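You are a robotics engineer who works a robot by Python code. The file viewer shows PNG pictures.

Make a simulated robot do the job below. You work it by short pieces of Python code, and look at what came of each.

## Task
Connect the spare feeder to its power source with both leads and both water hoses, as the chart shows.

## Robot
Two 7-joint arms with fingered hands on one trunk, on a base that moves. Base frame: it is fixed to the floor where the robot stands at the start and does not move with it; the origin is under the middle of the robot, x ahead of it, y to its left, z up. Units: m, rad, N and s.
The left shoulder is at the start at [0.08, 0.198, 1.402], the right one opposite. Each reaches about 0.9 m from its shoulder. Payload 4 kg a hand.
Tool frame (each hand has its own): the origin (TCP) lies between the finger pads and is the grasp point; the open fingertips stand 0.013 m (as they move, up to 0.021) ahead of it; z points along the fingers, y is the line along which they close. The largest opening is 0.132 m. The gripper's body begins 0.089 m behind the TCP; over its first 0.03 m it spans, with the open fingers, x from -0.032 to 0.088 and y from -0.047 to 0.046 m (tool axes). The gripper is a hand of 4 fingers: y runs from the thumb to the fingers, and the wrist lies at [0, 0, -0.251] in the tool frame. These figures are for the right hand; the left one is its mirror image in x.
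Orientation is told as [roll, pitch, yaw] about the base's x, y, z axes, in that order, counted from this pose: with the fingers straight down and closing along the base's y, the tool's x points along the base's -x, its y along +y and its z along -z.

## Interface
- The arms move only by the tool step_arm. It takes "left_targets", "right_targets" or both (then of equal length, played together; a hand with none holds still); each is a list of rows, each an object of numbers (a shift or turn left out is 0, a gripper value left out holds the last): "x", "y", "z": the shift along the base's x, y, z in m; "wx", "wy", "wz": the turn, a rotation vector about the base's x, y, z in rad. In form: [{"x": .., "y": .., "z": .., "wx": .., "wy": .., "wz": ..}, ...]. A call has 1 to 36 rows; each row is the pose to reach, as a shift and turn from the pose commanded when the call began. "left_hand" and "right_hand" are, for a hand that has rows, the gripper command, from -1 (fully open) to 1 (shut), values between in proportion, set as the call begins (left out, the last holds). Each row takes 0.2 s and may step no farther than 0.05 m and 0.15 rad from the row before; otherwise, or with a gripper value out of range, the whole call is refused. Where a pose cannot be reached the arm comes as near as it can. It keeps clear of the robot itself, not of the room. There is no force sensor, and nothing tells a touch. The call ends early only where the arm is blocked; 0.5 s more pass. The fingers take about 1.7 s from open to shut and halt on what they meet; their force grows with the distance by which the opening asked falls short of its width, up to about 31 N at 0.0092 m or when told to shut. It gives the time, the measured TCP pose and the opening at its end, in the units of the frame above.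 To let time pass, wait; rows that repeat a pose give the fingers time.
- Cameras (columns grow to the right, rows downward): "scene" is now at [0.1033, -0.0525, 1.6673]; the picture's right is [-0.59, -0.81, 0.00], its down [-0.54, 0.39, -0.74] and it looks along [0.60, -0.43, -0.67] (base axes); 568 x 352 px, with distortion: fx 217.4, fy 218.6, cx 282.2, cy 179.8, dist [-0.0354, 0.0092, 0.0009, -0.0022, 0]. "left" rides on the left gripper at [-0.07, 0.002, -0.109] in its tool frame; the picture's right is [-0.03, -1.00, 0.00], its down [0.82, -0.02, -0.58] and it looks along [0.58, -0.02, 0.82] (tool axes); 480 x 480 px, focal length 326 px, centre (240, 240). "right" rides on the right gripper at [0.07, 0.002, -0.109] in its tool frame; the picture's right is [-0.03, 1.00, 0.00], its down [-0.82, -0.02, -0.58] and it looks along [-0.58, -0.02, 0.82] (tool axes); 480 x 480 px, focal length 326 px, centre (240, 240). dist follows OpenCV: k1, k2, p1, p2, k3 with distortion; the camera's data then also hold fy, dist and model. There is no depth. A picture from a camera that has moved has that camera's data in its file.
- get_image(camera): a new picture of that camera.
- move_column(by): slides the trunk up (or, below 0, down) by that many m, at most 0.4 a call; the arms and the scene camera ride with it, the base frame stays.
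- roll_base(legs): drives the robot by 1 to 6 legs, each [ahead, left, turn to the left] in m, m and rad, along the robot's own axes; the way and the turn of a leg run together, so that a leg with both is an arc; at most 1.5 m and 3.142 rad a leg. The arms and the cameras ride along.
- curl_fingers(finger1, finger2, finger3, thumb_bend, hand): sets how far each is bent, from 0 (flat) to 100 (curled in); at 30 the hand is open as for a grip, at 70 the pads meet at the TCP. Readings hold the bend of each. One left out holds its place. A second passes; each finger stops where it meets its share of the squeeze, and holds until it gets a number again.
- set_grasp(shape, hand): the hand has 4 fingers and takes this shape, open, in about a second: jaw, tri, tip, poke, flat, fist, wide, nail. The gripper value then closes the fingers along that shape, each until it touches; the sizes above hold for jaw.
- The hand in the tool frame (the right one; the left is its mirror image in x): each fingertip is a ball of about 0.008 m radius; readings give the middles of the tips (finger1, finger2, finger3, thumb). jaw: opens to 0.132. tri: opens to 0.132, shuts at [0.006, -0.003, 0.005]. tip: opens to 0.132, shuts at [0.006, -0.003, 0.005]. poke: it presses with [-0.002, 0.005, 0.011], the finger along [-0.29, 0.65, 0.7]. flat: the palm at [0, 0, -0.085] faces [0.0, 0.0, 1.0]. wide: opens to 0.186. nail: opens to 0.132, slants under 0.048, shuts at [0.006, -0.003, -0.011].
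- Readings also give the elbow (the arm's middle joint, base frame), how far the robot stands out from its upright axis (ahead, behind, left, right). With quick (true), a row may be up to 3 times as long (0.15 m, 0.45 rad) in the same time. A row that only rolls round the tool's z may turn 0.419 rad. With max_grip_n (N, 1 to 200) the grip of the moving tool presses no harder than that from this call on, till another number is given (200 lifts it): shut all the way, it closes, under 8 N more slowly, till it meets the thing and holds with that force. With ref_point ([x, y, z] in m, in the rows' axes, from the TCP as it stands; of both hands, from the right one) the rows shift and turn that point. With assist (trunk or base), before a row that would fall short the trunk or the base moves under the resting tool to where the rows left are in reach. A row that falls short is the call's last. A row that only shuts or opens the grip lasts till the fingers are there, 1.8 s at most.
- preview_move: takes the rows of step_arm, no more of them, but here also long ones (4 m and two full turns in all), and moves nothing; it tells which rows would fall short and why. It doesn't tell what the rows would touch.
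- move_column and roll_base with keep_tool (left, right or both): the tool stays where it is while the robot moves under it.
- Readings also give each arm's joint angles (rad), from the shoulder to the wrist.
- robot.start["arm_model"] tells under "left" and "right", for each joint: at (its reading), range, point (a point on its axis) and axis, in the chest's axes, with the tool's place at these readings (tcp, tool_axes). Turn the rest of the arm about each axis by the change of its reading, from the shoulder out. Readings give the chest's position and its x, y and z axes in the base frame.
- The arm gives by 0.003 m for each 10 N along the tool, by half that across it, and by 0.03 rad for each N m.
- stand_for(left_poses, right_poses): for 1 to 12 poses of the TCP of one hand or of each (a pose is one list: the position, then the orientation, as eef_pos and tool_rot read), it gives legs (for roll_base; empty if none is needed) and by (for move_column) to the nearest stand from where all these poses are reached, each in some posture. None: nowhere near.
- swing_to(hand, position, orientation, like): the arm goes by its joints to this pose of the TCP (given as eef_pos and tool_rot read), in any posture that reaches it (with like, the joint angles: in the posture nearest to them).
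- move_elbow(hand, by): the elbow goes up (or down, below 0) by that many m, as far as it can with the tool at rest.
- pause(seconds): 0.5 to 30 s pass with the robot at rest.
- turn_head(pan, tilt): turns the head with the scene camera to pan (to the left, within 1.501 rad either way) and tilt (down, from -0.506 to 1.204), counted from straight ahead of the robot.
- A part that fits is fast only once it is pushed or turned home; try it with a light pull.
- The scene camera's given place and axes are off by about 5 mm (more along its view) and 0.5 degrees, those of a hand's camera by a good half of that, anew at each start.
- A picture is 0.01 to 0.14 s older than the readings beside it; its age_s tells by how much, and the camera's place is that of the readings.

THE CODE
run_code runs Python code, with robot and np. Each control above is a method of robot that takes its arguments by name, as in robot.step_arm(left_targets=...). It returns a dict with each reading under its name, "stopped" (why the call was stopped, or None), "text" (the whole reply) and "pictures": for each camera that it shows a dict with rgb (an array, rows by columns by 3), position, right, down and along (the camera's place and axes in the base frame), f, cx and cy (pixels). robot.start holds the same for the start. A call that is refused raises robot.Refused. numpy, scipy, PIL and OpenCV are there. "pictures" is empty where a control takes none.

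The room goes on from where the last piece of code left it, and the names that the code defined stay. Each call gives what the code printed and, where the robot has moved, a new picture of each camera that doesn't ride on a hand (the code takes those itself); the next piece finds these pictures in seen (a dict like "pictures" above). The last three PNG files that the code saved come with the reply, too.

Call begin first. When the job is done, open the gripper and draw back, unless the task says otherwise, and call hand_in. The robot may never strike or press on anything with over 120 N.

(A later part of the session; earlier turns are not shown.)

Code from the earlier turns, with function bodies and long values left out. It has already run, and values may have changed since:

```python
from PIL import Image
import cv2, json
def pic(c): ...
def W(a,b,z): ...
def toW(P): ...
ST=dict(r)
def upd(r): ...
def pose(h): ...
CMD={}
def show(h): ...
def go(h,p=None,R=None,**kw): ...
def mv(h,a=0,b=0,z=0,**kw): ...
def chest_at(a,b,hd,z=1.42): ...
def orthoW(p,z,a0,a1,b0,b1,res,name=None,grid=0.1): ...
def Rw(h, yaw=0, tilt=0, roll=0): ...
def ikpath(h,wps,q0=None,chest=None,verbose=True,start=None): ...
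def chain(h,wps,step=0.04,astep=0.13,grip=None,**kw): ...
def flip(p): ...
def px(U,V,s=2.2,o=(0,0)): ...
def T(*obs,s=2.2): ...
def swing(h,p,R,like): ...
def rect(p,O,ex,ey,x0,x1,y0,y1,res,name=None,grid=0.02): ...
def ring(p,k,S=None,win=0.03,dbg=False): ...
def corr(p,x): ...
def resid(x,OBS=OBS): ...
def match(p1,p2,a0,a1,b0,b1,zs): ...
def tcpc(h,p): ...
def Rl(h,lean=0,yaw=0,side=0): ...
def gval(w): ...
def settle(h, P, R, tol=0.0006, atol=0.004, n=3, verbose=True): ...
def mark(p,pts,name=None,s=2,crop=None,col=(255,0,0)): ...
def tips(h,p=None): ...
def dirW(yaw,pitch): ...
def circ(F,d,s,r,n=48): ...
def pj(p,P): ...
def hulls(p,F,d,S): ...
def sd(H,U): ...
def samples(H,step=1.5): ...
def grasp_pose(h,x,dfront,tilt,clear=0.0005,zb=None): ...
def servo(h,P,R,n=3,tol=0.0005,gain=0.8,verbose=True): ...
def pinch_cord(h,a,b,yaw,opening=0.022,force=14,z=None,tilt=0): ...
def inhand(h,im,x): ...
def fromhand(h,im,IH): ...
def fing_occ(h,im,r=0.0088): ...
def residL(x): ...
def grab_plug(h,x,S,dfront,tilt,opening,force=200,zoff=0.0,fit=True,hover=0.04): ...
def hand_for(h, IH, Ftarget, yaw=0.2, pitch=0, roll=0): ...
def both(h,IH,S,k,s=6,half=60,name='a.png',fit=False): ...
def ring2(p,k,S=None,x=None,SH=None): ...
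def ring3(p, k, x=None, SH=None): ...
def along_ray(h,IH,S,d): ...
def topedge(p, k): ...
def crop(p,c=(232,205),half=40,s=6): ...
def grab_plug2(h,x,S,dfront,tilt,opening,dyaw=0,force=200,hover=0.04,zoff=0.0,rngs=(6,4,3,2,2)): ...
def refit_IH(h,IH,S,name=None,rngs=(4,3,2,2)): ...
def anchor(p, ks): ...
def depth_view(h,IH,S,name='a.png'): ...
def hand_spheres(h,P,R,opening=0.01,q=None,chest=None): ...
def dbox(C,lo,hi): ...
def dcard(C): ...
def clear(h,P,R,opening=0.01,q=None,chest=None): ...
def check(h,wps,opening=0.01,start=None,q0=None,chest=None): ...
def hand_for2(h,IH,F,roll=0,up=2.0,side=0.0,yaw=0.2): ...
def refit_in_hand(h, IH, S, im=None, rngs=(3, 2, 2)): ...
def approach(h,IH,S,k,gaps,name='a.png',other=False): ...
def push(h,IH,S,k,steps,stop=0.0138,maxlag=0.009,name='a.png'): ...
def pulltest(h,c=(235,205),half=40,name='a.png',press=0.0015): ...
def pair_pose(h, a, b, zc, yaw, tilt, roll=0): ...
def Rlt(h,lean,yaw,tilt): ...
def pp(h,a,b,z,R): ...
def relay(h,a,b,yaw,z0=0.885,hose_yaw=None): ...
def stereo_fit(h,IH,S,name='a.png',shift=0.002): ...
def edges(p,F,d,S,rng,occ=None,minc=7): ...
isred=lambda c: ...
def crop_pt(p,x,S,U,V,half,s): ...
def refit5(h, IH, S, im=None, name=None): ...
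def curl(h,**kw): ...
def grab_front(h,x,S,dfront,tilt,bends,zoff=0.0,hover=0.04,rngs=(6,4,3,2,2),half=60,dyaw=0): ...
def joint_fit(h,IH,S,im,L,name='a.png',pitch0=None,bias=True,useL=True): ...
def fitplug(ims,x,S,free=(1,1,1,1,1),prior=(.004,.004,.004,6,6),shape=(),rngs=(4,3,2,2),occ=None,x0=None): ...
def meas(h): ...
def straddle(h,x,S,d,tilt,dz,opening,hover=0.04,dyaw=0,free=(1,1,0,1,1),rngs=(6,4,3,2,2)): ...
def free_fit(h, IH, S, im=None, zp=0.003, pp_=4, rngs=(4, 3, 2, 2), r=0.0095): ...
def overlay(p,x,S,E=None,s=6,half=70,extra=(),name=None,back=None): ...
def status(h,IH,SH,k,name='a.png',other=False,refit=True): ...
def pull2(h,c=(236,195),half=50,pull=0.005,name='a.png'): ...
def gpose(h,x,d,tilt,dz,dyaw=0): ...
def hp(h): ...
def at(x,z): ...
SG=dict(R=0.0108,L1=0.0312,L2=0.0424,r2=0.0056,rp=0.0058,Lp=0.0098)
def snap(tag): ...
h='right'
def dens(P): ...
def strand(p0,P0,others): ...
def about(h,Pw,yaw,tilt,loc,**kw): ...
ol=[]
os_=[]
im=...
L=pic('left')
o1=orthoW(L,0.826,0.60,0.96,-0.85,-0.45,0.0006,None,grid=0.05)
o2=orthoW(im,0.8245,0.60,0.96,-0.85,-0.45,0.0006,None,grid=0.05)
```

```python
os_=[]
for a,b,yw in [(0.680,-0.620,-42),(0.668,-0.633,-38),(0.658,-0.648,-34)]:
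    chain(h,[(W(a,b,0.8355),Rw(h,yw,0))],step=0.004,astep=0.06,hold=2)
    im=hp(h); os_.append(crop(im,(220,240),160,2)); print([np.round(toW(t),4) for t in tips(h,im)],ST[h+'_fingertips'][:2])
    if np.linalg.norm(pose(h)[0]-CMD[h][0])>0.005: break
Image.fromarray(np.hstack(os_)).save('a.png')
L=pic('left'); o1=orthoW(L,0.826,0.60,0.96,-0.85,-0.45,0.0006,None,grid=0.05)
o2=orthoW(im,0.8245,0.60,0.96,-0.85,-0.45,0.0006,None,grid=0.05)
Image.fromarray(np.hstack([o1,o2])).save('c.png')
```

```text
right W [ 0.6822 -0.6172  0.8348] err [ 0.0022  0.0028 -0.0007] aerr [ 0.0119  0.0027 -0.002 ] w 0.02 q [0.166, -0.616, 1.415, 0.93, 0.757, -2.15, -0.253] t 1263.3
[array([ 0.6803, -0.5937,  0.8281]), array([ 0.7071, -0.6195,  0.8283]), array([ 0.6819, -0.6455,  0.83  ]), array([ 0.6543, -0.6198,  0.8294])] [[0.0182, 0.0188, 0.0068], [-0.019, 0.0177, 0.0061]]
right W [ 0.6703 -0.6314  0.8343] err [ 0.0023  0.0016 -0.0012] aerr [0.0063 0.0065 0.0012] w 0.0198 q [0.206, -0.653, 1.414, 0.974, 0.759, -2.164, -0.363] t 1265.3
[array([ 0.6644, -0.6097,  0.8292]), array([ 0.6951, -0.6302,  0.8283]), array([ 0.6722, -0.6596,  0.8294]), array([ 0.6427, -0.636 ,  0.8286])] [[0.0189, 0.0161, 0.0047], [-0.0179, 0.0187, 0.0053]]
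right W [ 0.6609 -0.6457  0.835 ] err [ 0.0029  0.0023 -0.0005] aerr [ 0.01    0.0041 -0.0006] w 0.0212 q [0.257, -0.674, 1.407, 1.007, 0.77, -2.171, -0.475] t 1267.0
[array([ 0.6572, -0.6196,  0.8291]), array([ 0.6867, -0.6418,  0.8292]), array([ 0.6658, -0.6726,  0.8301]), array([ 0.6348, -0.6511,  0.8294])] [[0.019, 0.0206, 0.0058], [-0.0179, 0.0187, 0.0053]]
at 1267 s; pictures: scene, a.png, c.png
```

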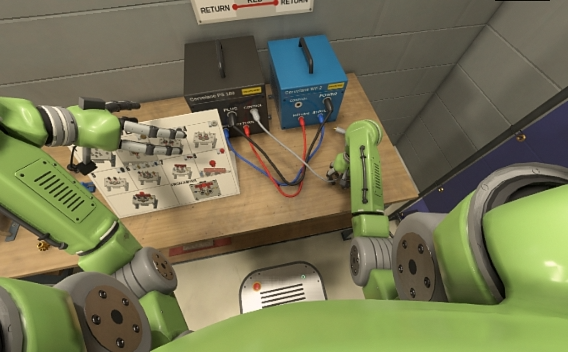

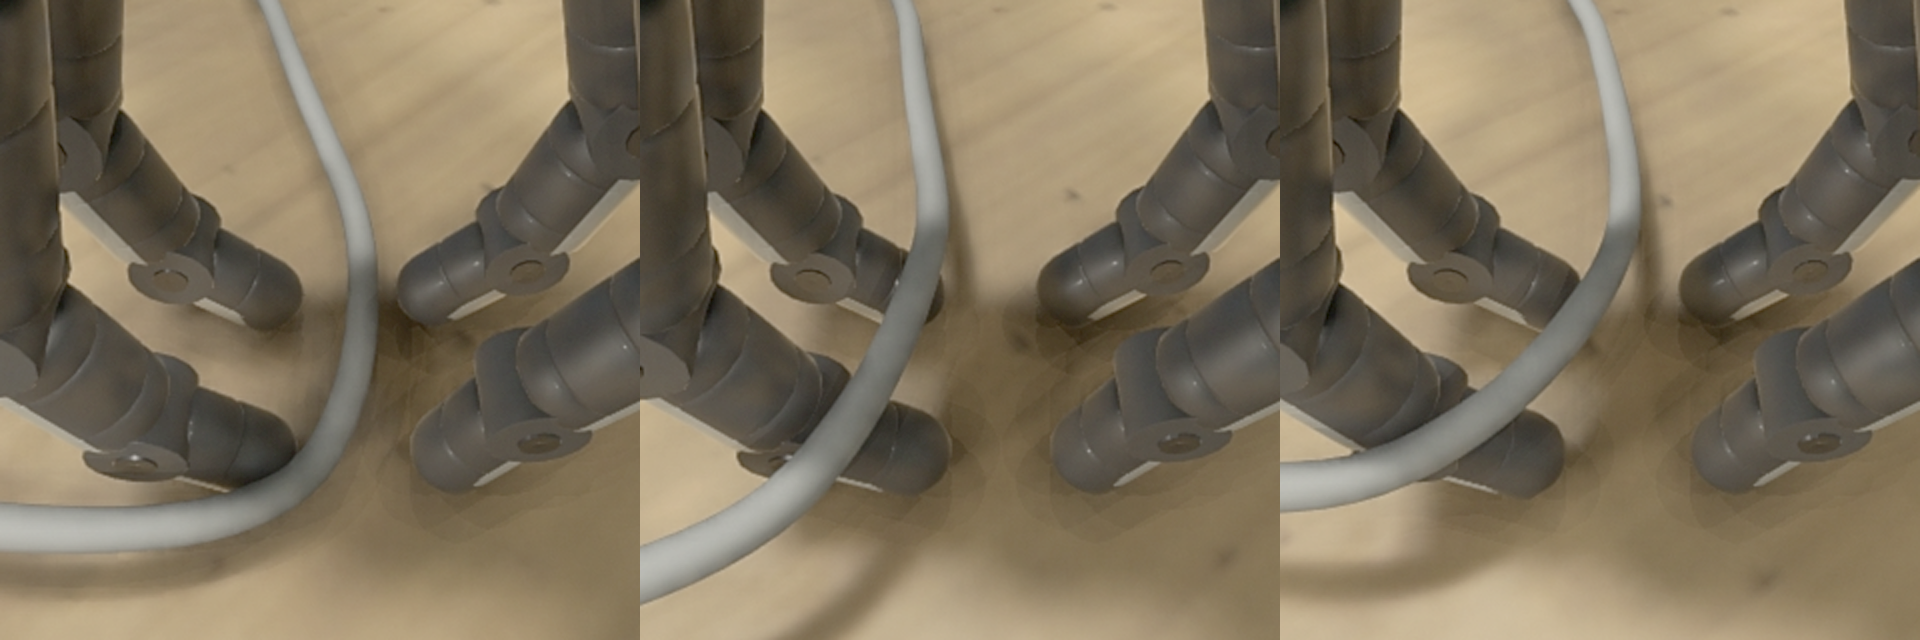

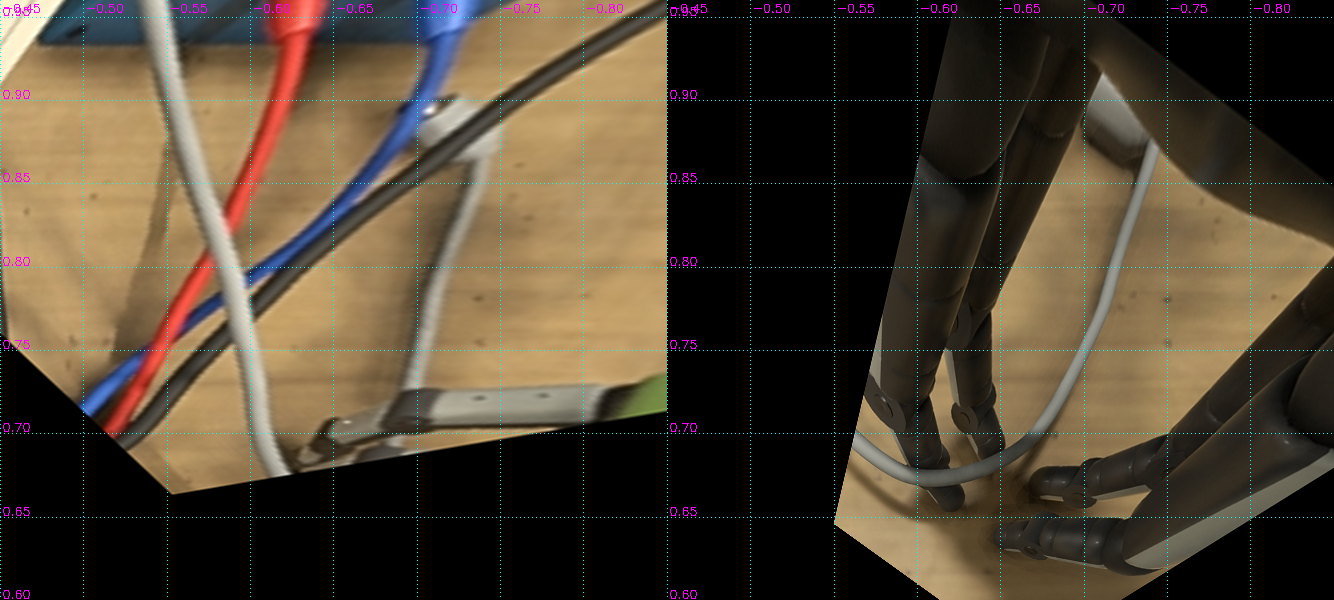

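```python
os_=[]
for a,b,yw in [(0.652,-0.668,-32),(0.648,-0.690,-30),(0.648,-0.714,-28)]:
    chain(h,[(W(a,b,0.837),Rw(h,yw,0))],step=0.004,astep=0.06,hold=2)
    im=hp(h); os_.append(crop(im,(220,240),160,2)); print([np.round(toW(t),4) for t in tips(h,im)],ST[h+'_fingertips'][:2])
    if np.linalg.norm(pose(h)[0]-CMD[h][0])>0.005 or ST[h+'_fingertips'][0][1]>0.024: break
Image.fromarray(np.hstack(os_)).save('a.png')
L=pic('left'); o1=orthoW(L,0.826,0.60,0.96,-0.85,-0.45,0.0006,None,grid=0.05)
o2=orthoW(im,0.8245,0.60,0.96,-0.85,-0.45,0.0006,None,grid=0.05)
Image.fromarray(np.hstack([o1,o2])).save('c.png')
```

```text
right W [ 0.6549 -0.6678  0.8346] err [ 0.0029  0.0002 -0.0024] aerr [ 0.0055  0.0107 -0.0005] w 0.0201 q [0.314, -0.667, 1.4, 1.014, 0.771, -2.189, -0.559] t 1269.1
[array([ 0.6455, -0.6479,  0.8326]), array([ 0.6799, -0.6615,  0.8301]), array([ 0.6602, -0.693 ,  0.8313]), array([ 0.6284, -0.6725,  0.8305])] [[0.0185, 0.0119, 0.0032], [-0.0179, 0.0187, 0.0053]]
right W [ 0.6496 -0.6919  0.8363] err [ 0.0016 -0.0019 -0.0007] aerr [ 0.005   0.0087 -0.0024] w 0.0202 q [0.38, -0.648, 1.381, 1.016, 0.771, -2.194, -0.656] t 1270.9
[array([ 0.6417, -0.6681,  0.8281]), array([ 0.6741, -0.684 ,  0.829 ]), array([ 0.6554, -0.7161,  0.8303]), array([ 0.623 , -0.6968,  0.8295])] [[0.0181, 0.0162, 0.0066], [-0.0179, 0.0187, 0.0053]]
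right W [ 0.6489 -0.714   0.8357] err [ 0.0009  0.     -0.0013] aerr [0.0024 0.0067 0.0007] w 0.0208 q [0.443, -0.6, 1.36, 0.997, 0.777, -2.203, -0.75] t 1272.8
[array([ 0.642 , -0.6902,  0.8308]), array([ 0.6735, -0.7072,  0.8296]), array([ 0.656 , -0.74  ,  0.8308]), array([ 0.6229, -0.7219,  0.83  ])] [[0.0179, 0.019, 0.0044], [-0.0179, 0.0187, 0.0053]]
at 1273 s; pictures: scene, a.png, c.png
```

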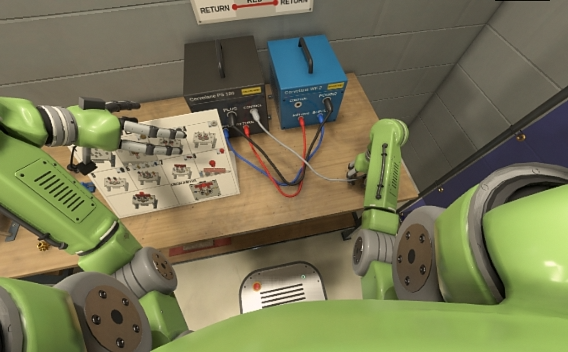

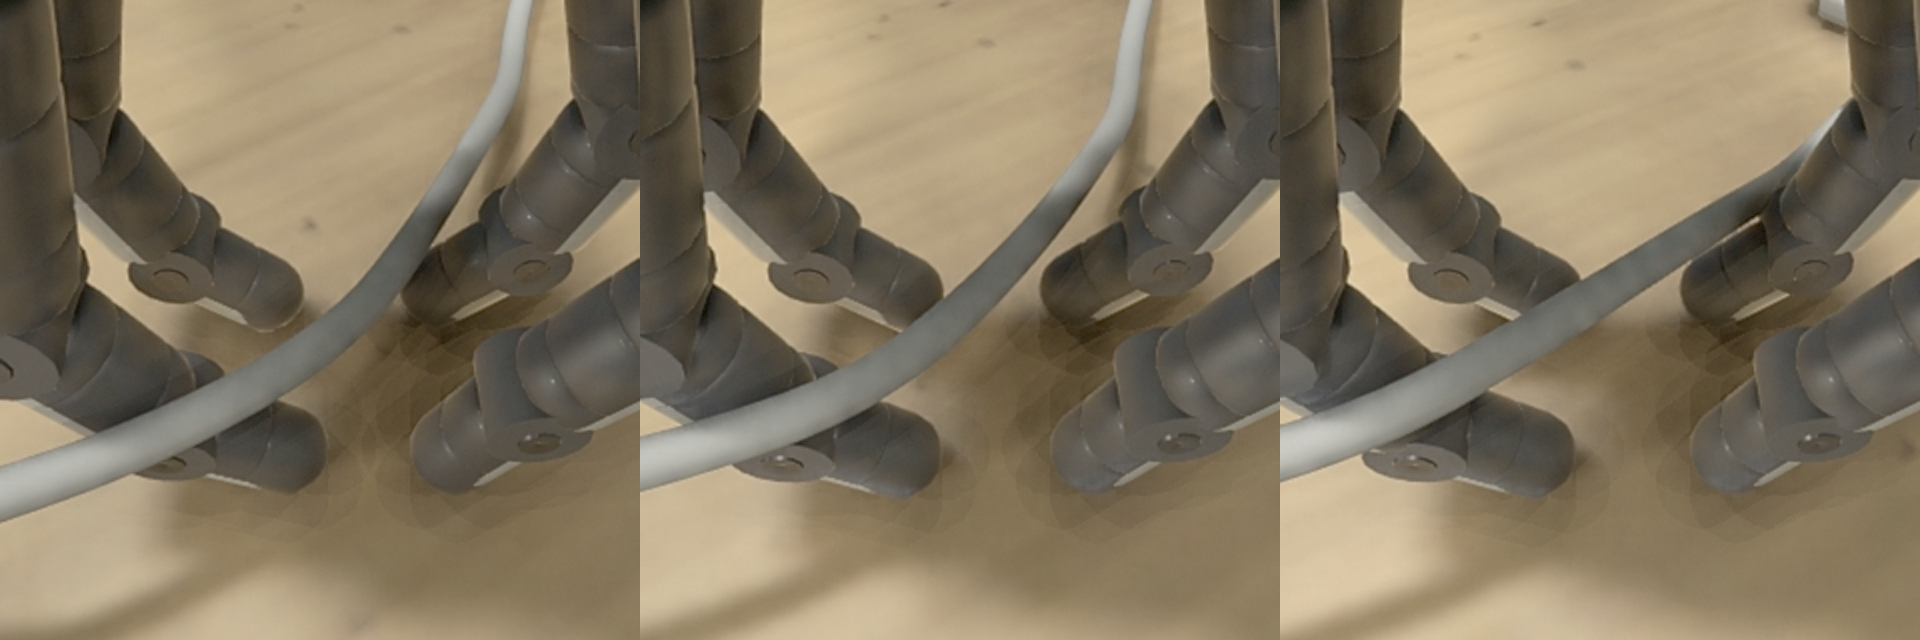

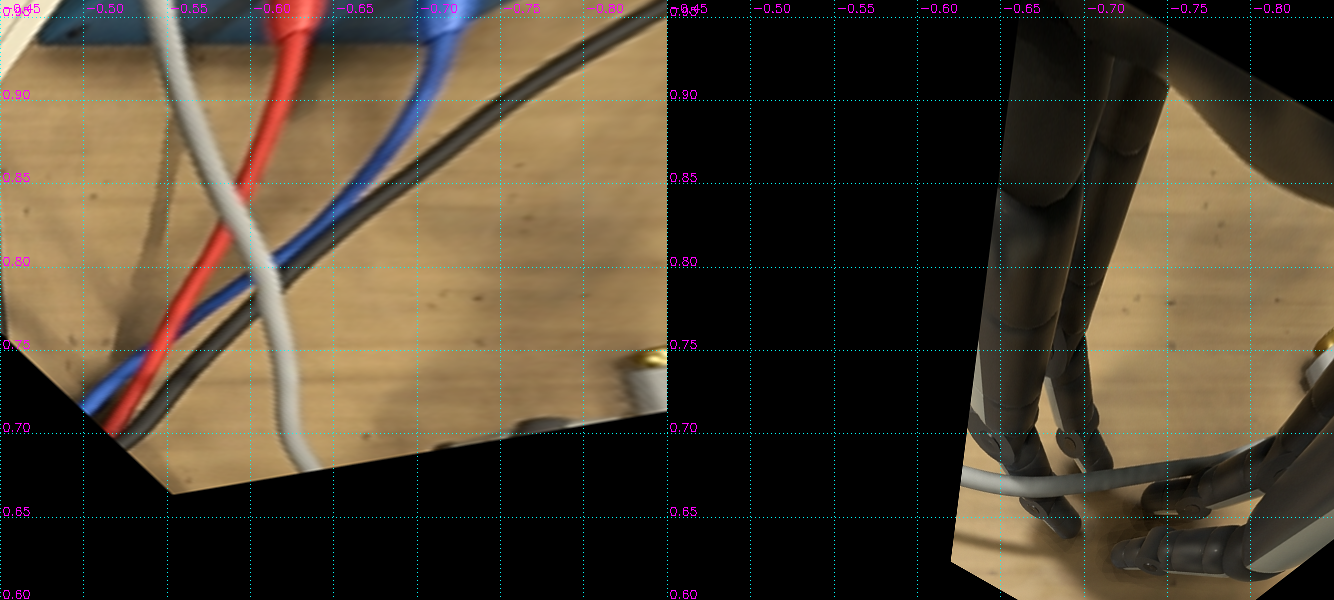

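```python
os_=[]
for a,b,yw in [(0.665,-0.712,-40),(0.680,-0.708,-55)]:
    chain(h,[(W(a,b,0.838),Rw(h,yw,0))],step=0.004,astep=0.05,hold=3)
    im=hp(h); os_.append(cv2.resize(im['rgb'],None,fx=1.6,fy=1.6,interpolation=cv2.INTER_CUBIC)); print([np.round(toW(t),4) for t in tips(h,im)],ST[h+'_fingertips'][:2])
Image.fromarray(np.hstack(os_)).save('a.png')
o2=orthoW(im,0.828,0.55,0.90,-0.95,-0.55,0.0006,'c.png',grid=0.05)
```

```text
right W [ 0.6673 -0.7118  0.8349] err [ 0.0023  0.0002 -0.0031] aerr [0.0077 0.0092 0.0041] w 0.0201 q [0.417, -0.536, 1.372, 0.904, 0.766, -2.18, -0.531] t 1274.7
[array([ 0.665 , -0.6873,  0.8296]), array([ 0.6929, -0.7092,  0.8302]), array([ 0.669 , -0.7377,  0.8314]), array([ 0.6403, -0.7132,  0.8309])] [[0.0175, 0.0177, 0.0065], [-0.0179, 0.0187, 0.0053]]
right W [ 0.6803 -0.7076  0.8363] err [ 0.0003  0.0004 -0.0017] aerr [0.0038 0.0051 0.0039] w 0.021 q [0.394, -0.501, 1.393, 0.831, 0.747, -2.145, -0.267] t 1276.8
[array([ 0.6842, -0.6835,  0.8302]), array([ 0.7056, -0.712 ,  0.8297]), array([ 0.6751, -0.7334,  0.8309]), array([ 0.6538, -0.7023,  0.8301])] [[0.0177, 0.0177, 0.0051], [-0.0179, 0.0187, 0.0053]]
at 1277 s; pictures: scene, a.png, c.png
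```

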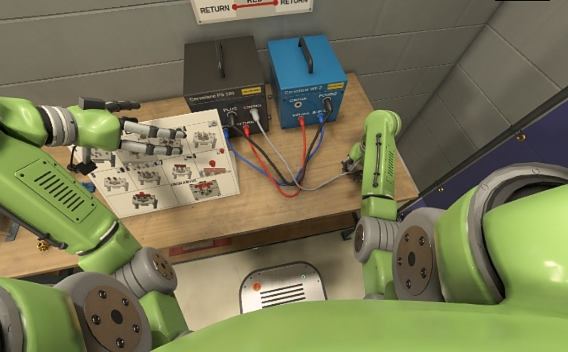

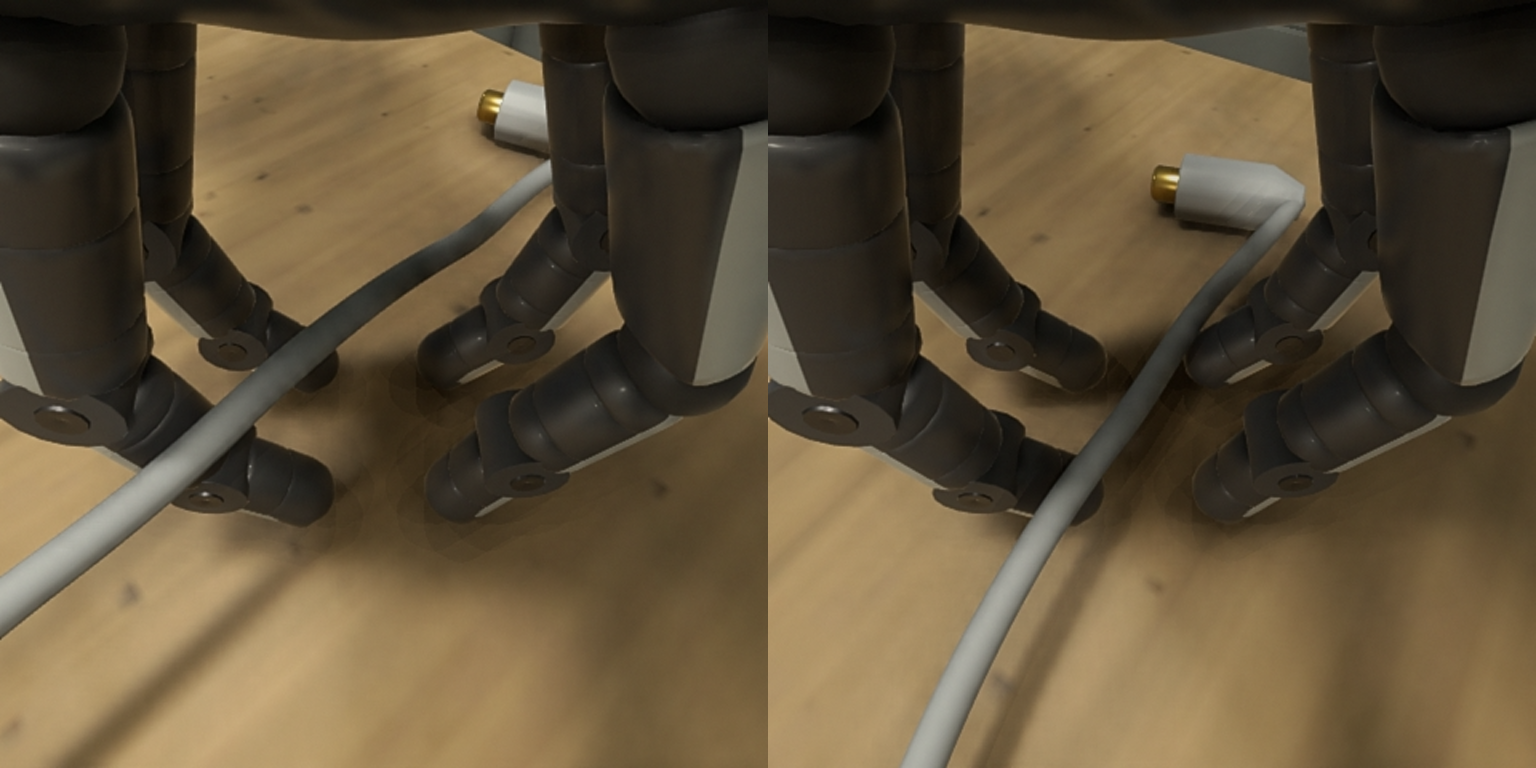

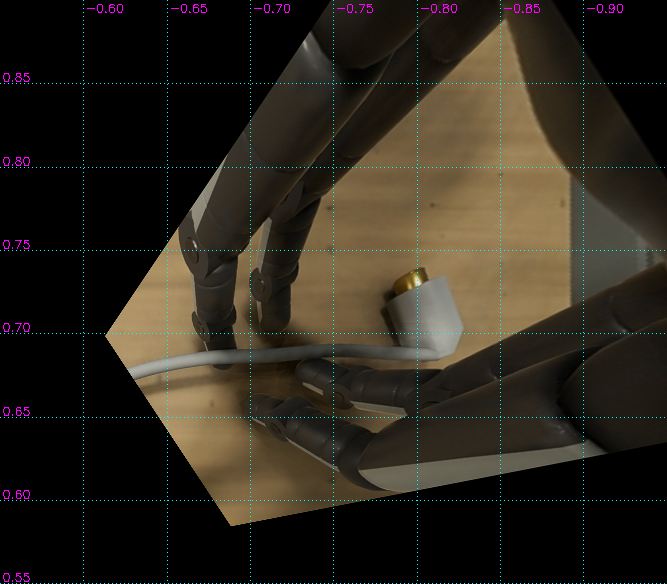

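```python
os_=[]
print(check(h,[(W(0.687,-0.745,0.8355),Rw(h,-85,0)),(W(0.70,-0.72,0.90),Rw(h,-65,0))],0.02))
for a,b,yw in [(0.687,-0.712,-80),(0.687,-0.735,-85)]:
    chain(h,[(W(a,b,0.837),Rw(h,yw,0))],step=0.004,astep=0.05,hold=3)
    im=hp(h); os_.append(cv2.resize(im['rgb'],None,fx=1.6,fy=1.6,interpolation=cv2.INTER_CUBIC)); print([np.round(toW(t),4) for t in tips(h,im)],ST[h+'_fingertips'][:2])
Image.fromarray(np.hstack(os_)).save('a.png')
o2=orthoW(im,0.83,0.62,0.78,-0.86,-0.66,0.00025,'c.png',grid=0.02)
```

```text
0 [ 0.47 -0.4   1.39  0.7   0.71 -2.09  0.15] ik 0.0000 {'bench': (0.002, 'finger')}
1 [ 0.41 -0.42  1.54  0.7   0.85 -2.31  0.  ] ik 0.0000 {'bench': (0.023, 'finger')}
True
right W [ 0.6892 -0.7111  0.8354] err [ 0.0022  0.0009 -0.0016] aerr [ 0.0048 -0.0042  0.0013] w 0.0212 q [0.398, -0.482, 1.433, 0.744, 0.717, -2.091, 0.136] t 1279.3
[array([ 0.7025, -0.6936,  0.8297]), array([ 0.7096, -0.7285,  0.8293]), array([ 0.673 , -0.7349,  0.8303]), array([ 0.6669, -0.6976,  0.8294])] [[0.0177, 0.0177, 0.0051], [-0.0179, 0.0187, 0.0053]]
right W [ 0.6881 -0.7344  0.8347] err [ 0.0011  0.0006 -0.0023] aerr [0.0099 0.0019 0.0035] w 0.0212 q [0.452, -0.433, 1.419, 0.703, 0.719, -2.089, 0.168] t 1281.2
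[array([ 0.7025, -0.7155,  0.8297]), array([ 0.7066, -0.7509,  0.8291]), array([ 0.6696, -0.7541,  0.8303]), array([ 0.6667, -0.7165,  0.8296])] [[0.0177, 0.0177, 0.0051], [-0.0179, 0.0187, 0.0053]]
at 1281 s; pictures: scene, a.png, c.png
```

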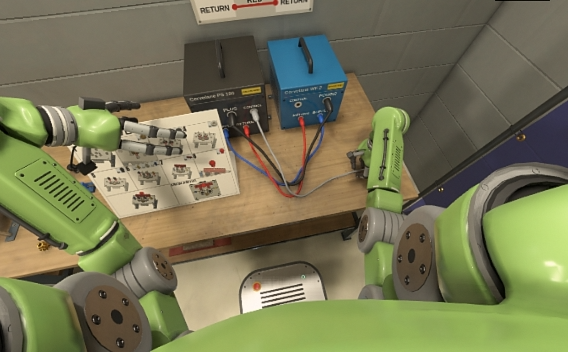

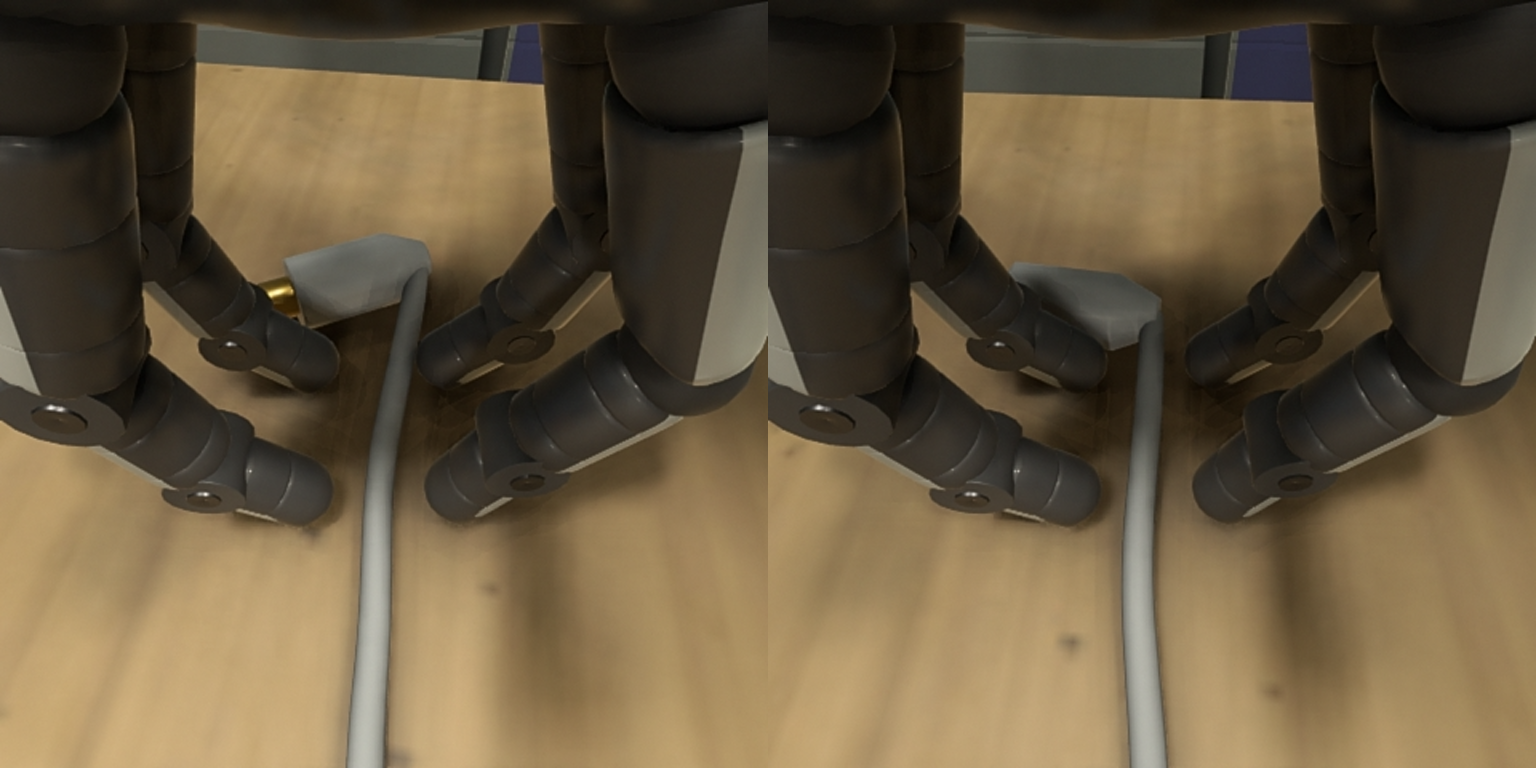

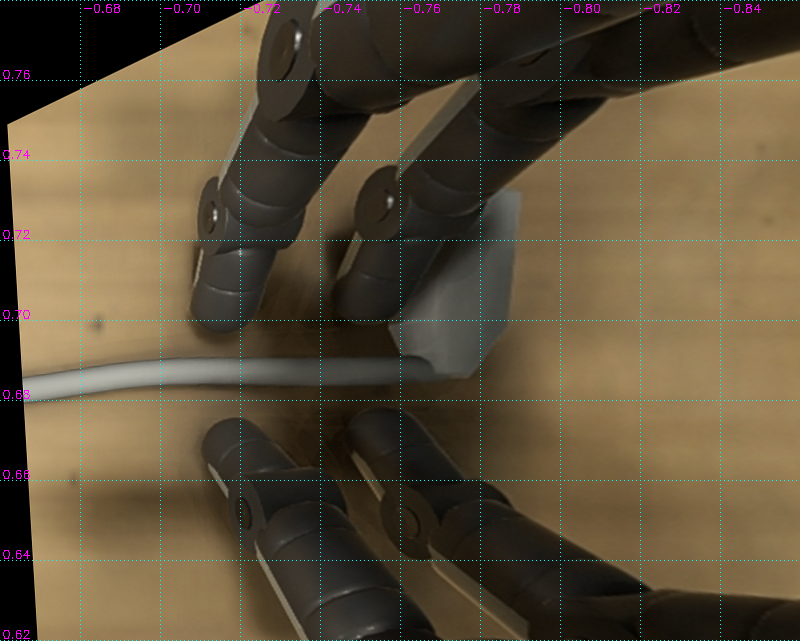

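```python
chain(h,[(W(0.687,-0.731,0.8355),Rw(h,-87,0))],step=0.003,hold=1,quiet=True)
go(h,grip=1,hold=3,max_grip_n=16); print(ST[h+'_fingertips'])
os_=[]
im=hp(h); os_.append(crop(im,(236,240),120,2.5))
for dz in (0.012,0.02,0.025):
    mv(h,z=dz,step=0.005,hold=3,quiet=True); print(ST[h+'_fingertips'])
    im=hp(h); os_.append(crop(im,(236,240),120,2.5))
    t=ST[h+'_fingertips']
    if t[1][1]-t[2][1]<0.0165: print('front pair empty'); break
Image.fromarray(np.hstack(os_)).save('a.png')
```

```text
right W [ 0.6894 -0.7307  0.8355] err [0.0024 0.0003 0.    ] aerr [0.0069 0.0024 0.0084] w 0.0 q [0.442, -0.436, 1.426, 0.698, 0.716, -2.087, 0.208] t 1283.6
[[0.0181, 0.0109, 0.0072], [-0.0176, 0.01, 0.006], [-0.0182, -0.0104, 0.0056], [0.0194, -0.0078, 0.0071]]
[[0.0181, 0.0109, 0.0072], [-0.0176, 0.01, 0.006], [-0.0182, -0.0104, 0.0056], [0.0194, -0.0078, 0.0071]]
[[0.0181, 0.0109, 0.0072], [-0.0176, 0.01, 0.006], [-0.0182, -0.0104, 0.0056], [0.0194, -0.0078, 0.0071]]
[[0.0181, 0.0109, 0.0072], [-0.0176, 0.01, 0.006], [-0.0182, -0.0104, 0.0056], [0.0194, -0.0078, 0.0071]]
at 1289 s; pictures: scene
```

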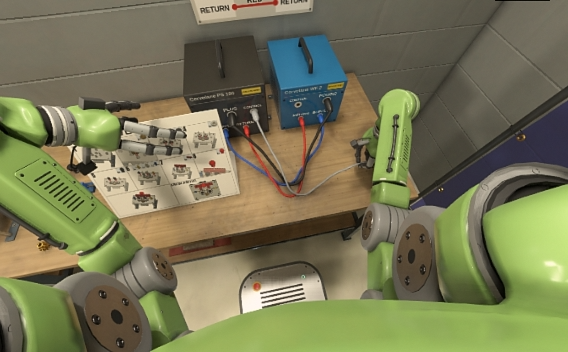

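```python
Image.fromarray(np.vstack([np.hstack(os_[:2]),np.hstack(os_[2:])])).save('a.png'); show(h)
```

```text
right W [ 0.6871 -0.7302  0.8927] err [0.0001 0.0008 0.0002] aerr [0.0078 0.0034 0.0084] w 0.0 q [0.443, -0.478, 1.602, 0.667, 0.819, -2.255, 0.307] t 1288.6
at 1289 s; pictures: a.png
```

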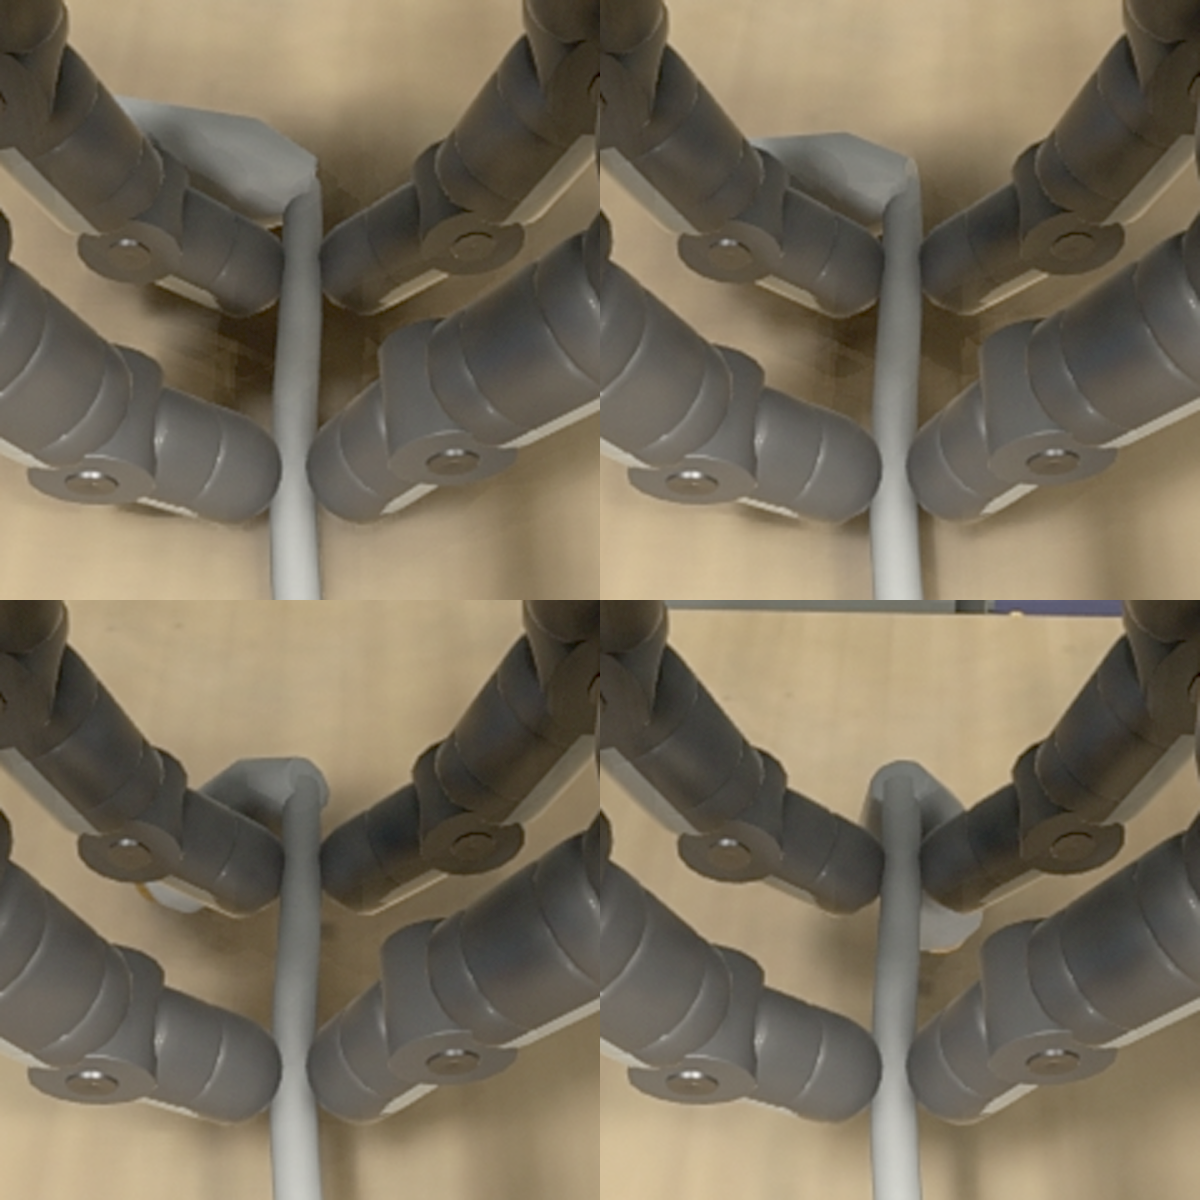

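```python
yw=-70; R=Rw(h,yw,0); d=toW(dirW(yw,0))
P0=np.array([0.715,-0.755,0.0])
chain(h,[(W(*(P0+[0,0,0.893])),R)],step=0.006,astep=0.06,hold=6,quiet=True)
upd(robot.pause(seconds=2))
os_=[crop(hp(h),(236,220),120,2)]
chain(h,[(W(*(P0+[0,0,0.8795])),R)],step=0.003,hold=2,quiet=True)
os_.append(crop(hp(h),(236,220),120,2))
def arc(ts):
    w=[]
    for t in np.radians(ts):
        hs=max(0.052*np.cos(t)+0.0058*np.sin(t),0.0424*np.cos(t)+0.0108*np.sin(t))
        w.append((W(*(P0-d*(0.052*np.sin(t)+0.012*t/1.57)+[0,0,0.8255+hs])),R))
    return w
chain(h,arc([10,20,30,40,50]),step=0.005,hold=1,quiet=True); os_.append(crop(hp(h),(236,220),120,2))
chain(h,arc([60,70,80,90]),step=0.005,hold=2); im=hp(h); os_.append(crop(im,(236,220),120,2)); print(ST[h+'_fingertips'])
Image.fromarray(np.hstack(os_)).save('a.png')
```

```text
right W [ 0.6947 -0.6951  0.8372] err [ 0.0016 -0.0002  0.0009] aerr [ 0.0074 -0.0026  0.0077] w 0.0 q [0.351, -0.482, 1.431, 0.747, 0.721, -2.096, 0.007] t 1304.1
[[0.0181, 0.0109, 0.0072], [-0.0176, 0.01, 0.006], [-0.0182, -0.0104, 0.0056], [0.0194, -0.0078, 0.0071]]
at 1304 s; pictures: scene, a.png
```

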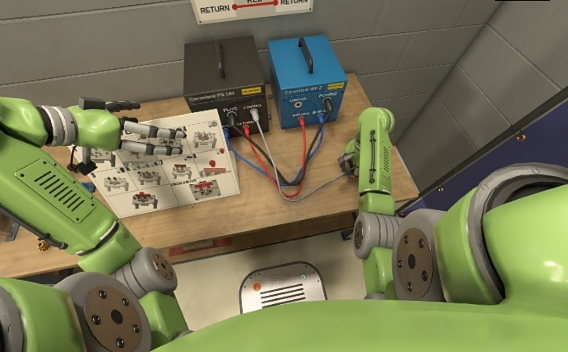

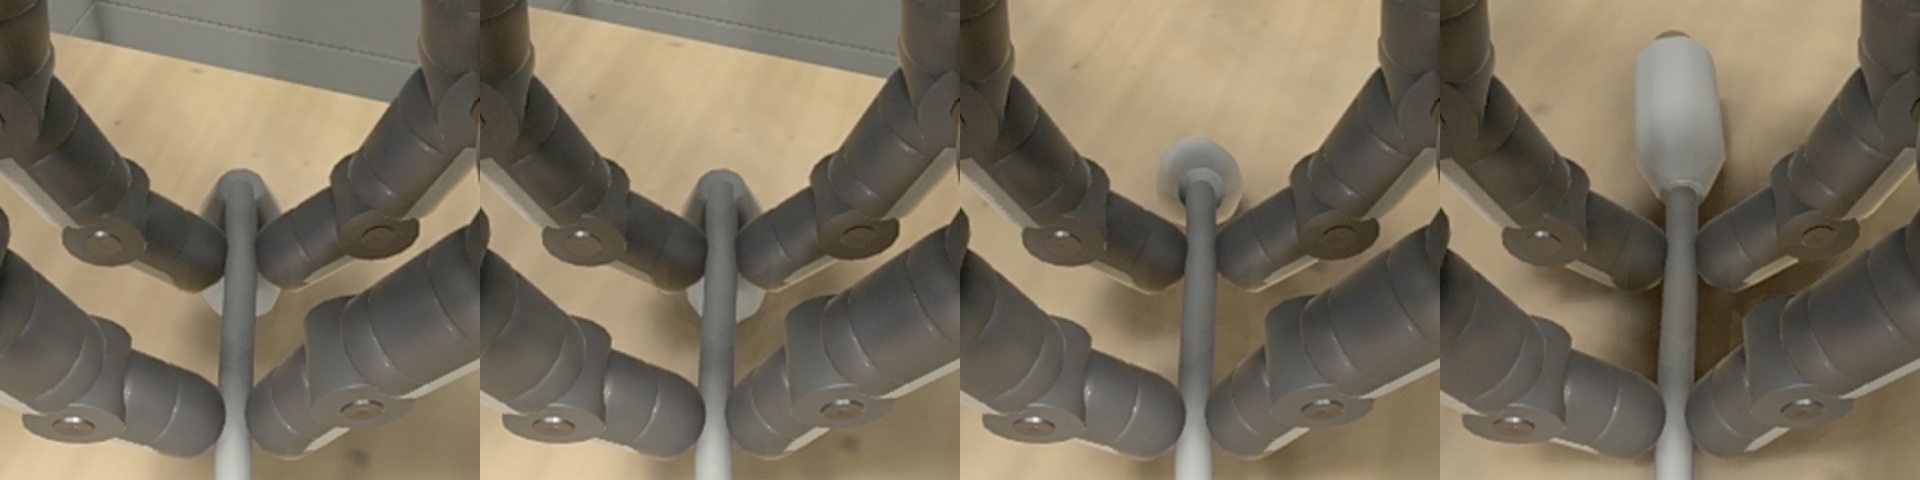

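```python
os_=[]
go(h,grip=gval(0.014),hold=4,max_grip_n=200,quiet=True); os_.append(crop(hp(h),(236,220),120,2))
go(h,grip=gval(0.03),hold=5,quiet=True)
im,p=meas(h); im['pin']=True
x=np.r_[toW(p)[:2]+d[:2]*0.080,0.8306,yw,0]
x,_,e,E=fitplug([im],x,SG,free=(1,1,0,1,0),prior=(.01,.01,.001,15,1.5),rngs=(10,8,6,4,3,2,2),occ=[fing_occ(h,im)]); print(x,e,inhand(h,im,x))
os_.append(crop(im,(236,220),120,2)); os_.append(overlay(im,x,SG,E[0],half=60,s=4))
Image.fromarray(np.hstack(os_)).save('a.png')
```

```text
[  0.73    -0.7667   0.8306 -67.5524   0.    ] 0.2366893601765696 (array([-0.0787,  0.0095,  0.0046]), array([-0.9994,  0.0349, -0.0061]))
at 1308 s; pictures: scene, a.png
```

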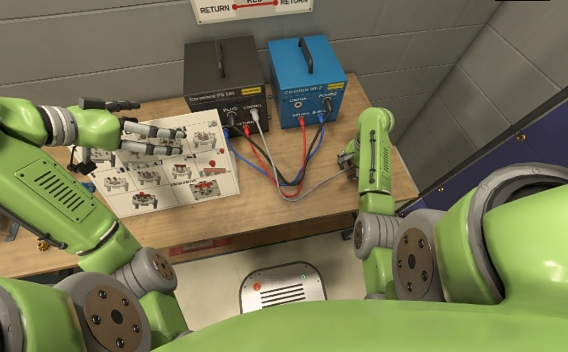

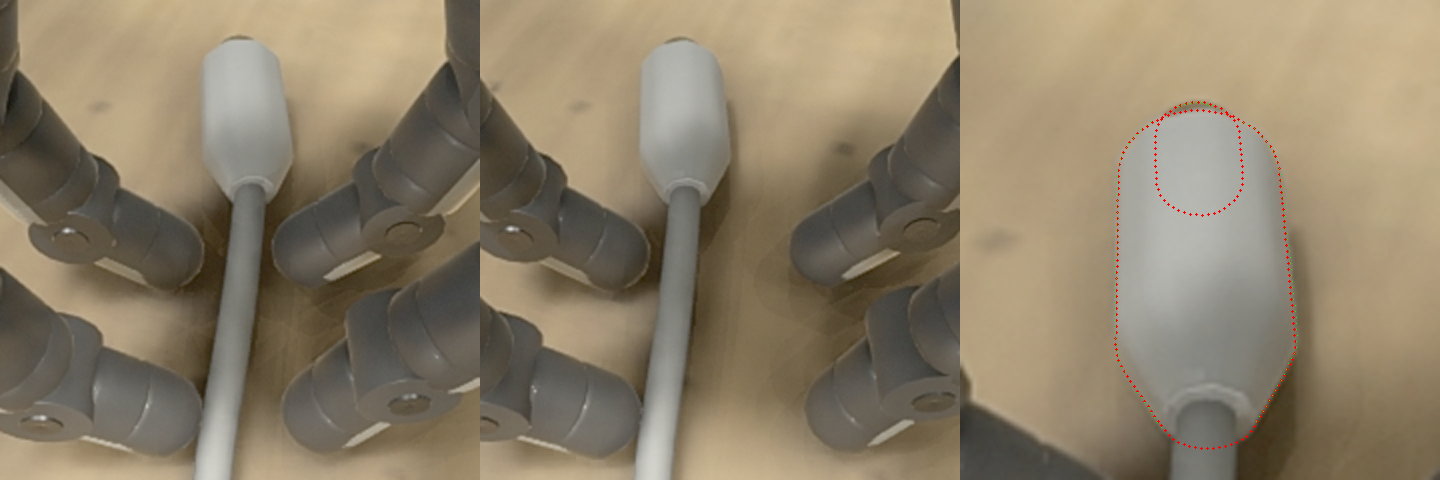

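```python
os_=[]
def refit(x,rngs=(8,6,4,3,2,2)):
    im,p=meas(h); im['pin']=True
    x,_,e,E=fitplug([im],x,SG,free=(1,1,0,1,0),prior=(.008,.008,.001,15,1.5),rngs=rngs,occ=[fing_occ(h,im)]); I=inhand(h,im,x)
    print(np.round(x,4),round(e,2),'inhand',np.round(I[0]*1000,1),np.round(np.degrees(I[1][1]),1),'tipz',[round(toW(t)[2],4) for t in tips(h,im)])
    return x,overlay(im,x,SG,E[0],half=80,s=3,extra=tips(h,im)),I
yw=-66; R=Rw(h,yw,0); d=toW(dirW(yw,0))
P=toW(CMD[h][0]); P[2]=0.8358
for s_ in (0.012,0.022,0.032):
    chain(h,[(W(*(P+d*s_)),R)],step=0.003,hold=2,quiet=True)
    x,o,I=refit(x); os_.append(o)
Image.fromarray(np.hstack(os_)).save('a.png')
```

```text
[  0.7291  -0.7651   0.8306 -67.5387   0.    ] 0.14 inhand [-67.2   3.8   3.2] -1.8 tipz [np.float64(0.8294), np.float64(0.8287), np.float64(0.8298), np.float64(0.83)]
[  0.7317  -0.7643   0.8306 -67.5727   0.    ] 0.28 inhand [-56.3   6.    3.3] -1.9 tipz [np.float64(0.8295), np.float64(0.8287), np.float64(0.8297), np.float64(0.83)]
[  0.7292  -0.7642   0.8306 -68.3264   0.    ] 0.11 inhand [-44.6   2.9   4.1] -2.5 tipz [np.float64(0.8301), np.float64(0.829), np.float64(0.8304), np.float64(0.8307)]
at 1312 s; pictures: scene, a.png
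```

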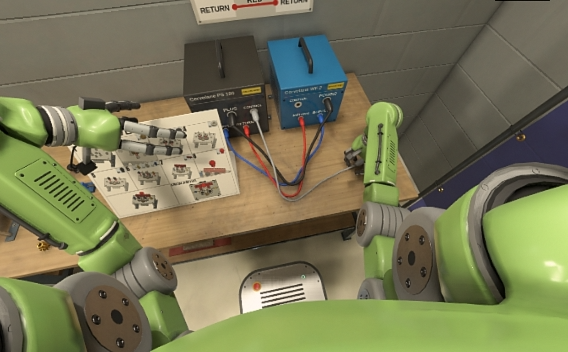

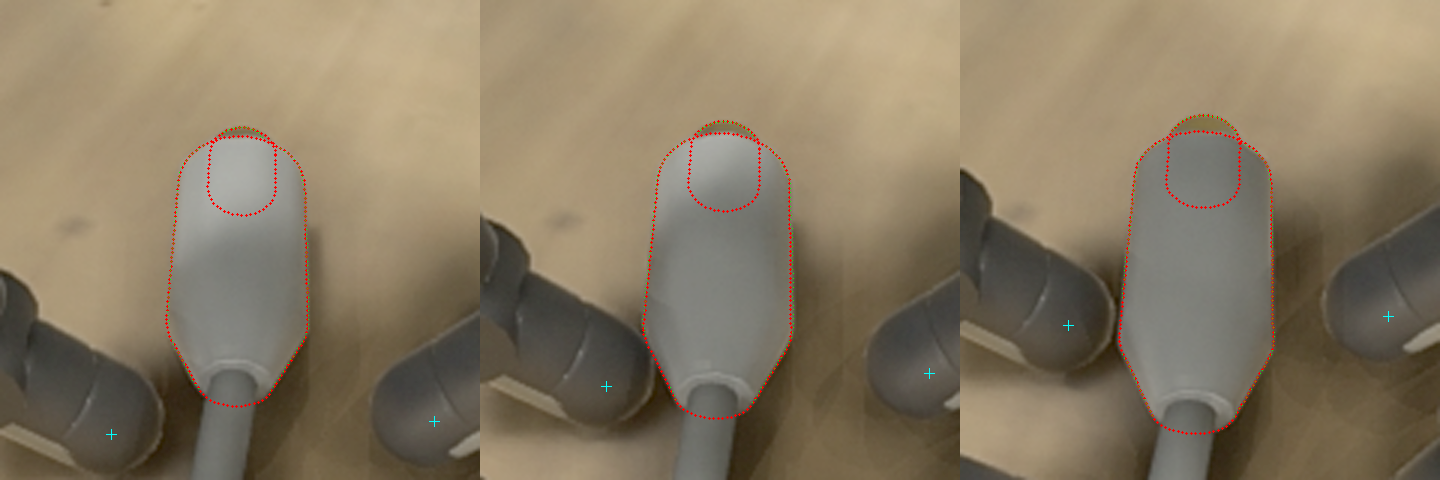

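```python
os_=[]
yw=-68; R=Rw(h,yw,0.6); d=toW(dirW(yw,0)); n=np.array([-d[1],d[0],0])
P=toW(CMD[h][0])+d*0.0105+n*0.001; P[2]=0.8350
chain(h,[(W(*P),R)],step=0.002,hold=3)
x,o,I=refit(x); os_.append(o)
for it in range(2):
    e_=np.array([-(I[0][0]+0.0342),I[0][1]-0.0012])
    if abs(e_).max()<0.0009: break
    mv(h,*(d*e_[0]*0.9+n*e_[1]*0.7),step=0.002,hold=3)
    x,o,I=refit(x); os_.append(o)
Image.fromarray(np.hstack(os_)).save('a.png'); print(ST[h+'_fingertips'])
```

```text
right W [ 0.7131 -0.7328  0.8346] err [ 0.0021  0.0007 -0.0004] aerr [0.0123 0.0028 0.0048] w 0.0301 q [0.422, -0.312, 1.339, 0.661, 0.71, -2.084, -0.105] t 1314.2
[  0.7277  -0.7637   0.8306 -68.8494   0.    ] 0.14 inhand [-33.8   3.2   3.3] -1.1 tipz [np.float64(0.8292), np.float64(0.8285), np.float64(0.8295), np.float64(0.8296)]
right W [ 0.7129 -0.7314  0.834 ] err [ 0.0008  0.0012 -0.001 ] aerr [0.0116 0.0047 0.0048] w 0.0304 q [0.419, -0.309, 1.337, 0.66, 0.707, -2.082, -0.101] t 1315.4
[  0.7266  -0.7643   0.8306 -69.0473   0.    ] 0.16 inhand [-33.6   2.4   2.7] -1.1 tipz [np.float64(0.8283), np.float64(0.8279), np.float64(0.8288), np.float64(0.8289)]
right W [ 0.7129 -0.7324  0.8325] err [ 0.0002 -0.0006 -0.0025] aerr [0.0097 0.0039 0.0048] w 0.0304 q [0.415, -0.309, 1.337, 0.66, 0.705, -2.082, -0.098] t 1316.5
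[  0.7285  -0.7647   0.8306 -68.8667   0.    ] 0.14 inhand [-34.1   1.5   3.5] -1.1 tipz [np.float64(0.829), np.float64(0.8287), np.float64(0.8297), np.float64(0.8297)]
[[0.0173, 0.0226, 0.0051], [-0.0181, 0.0226, 0.0054], [-0.0176, -0.0233, 0.0045], [0.0191, -0.0227, 0.0045]]
at 1317 s; pictures: scene, a.png
```

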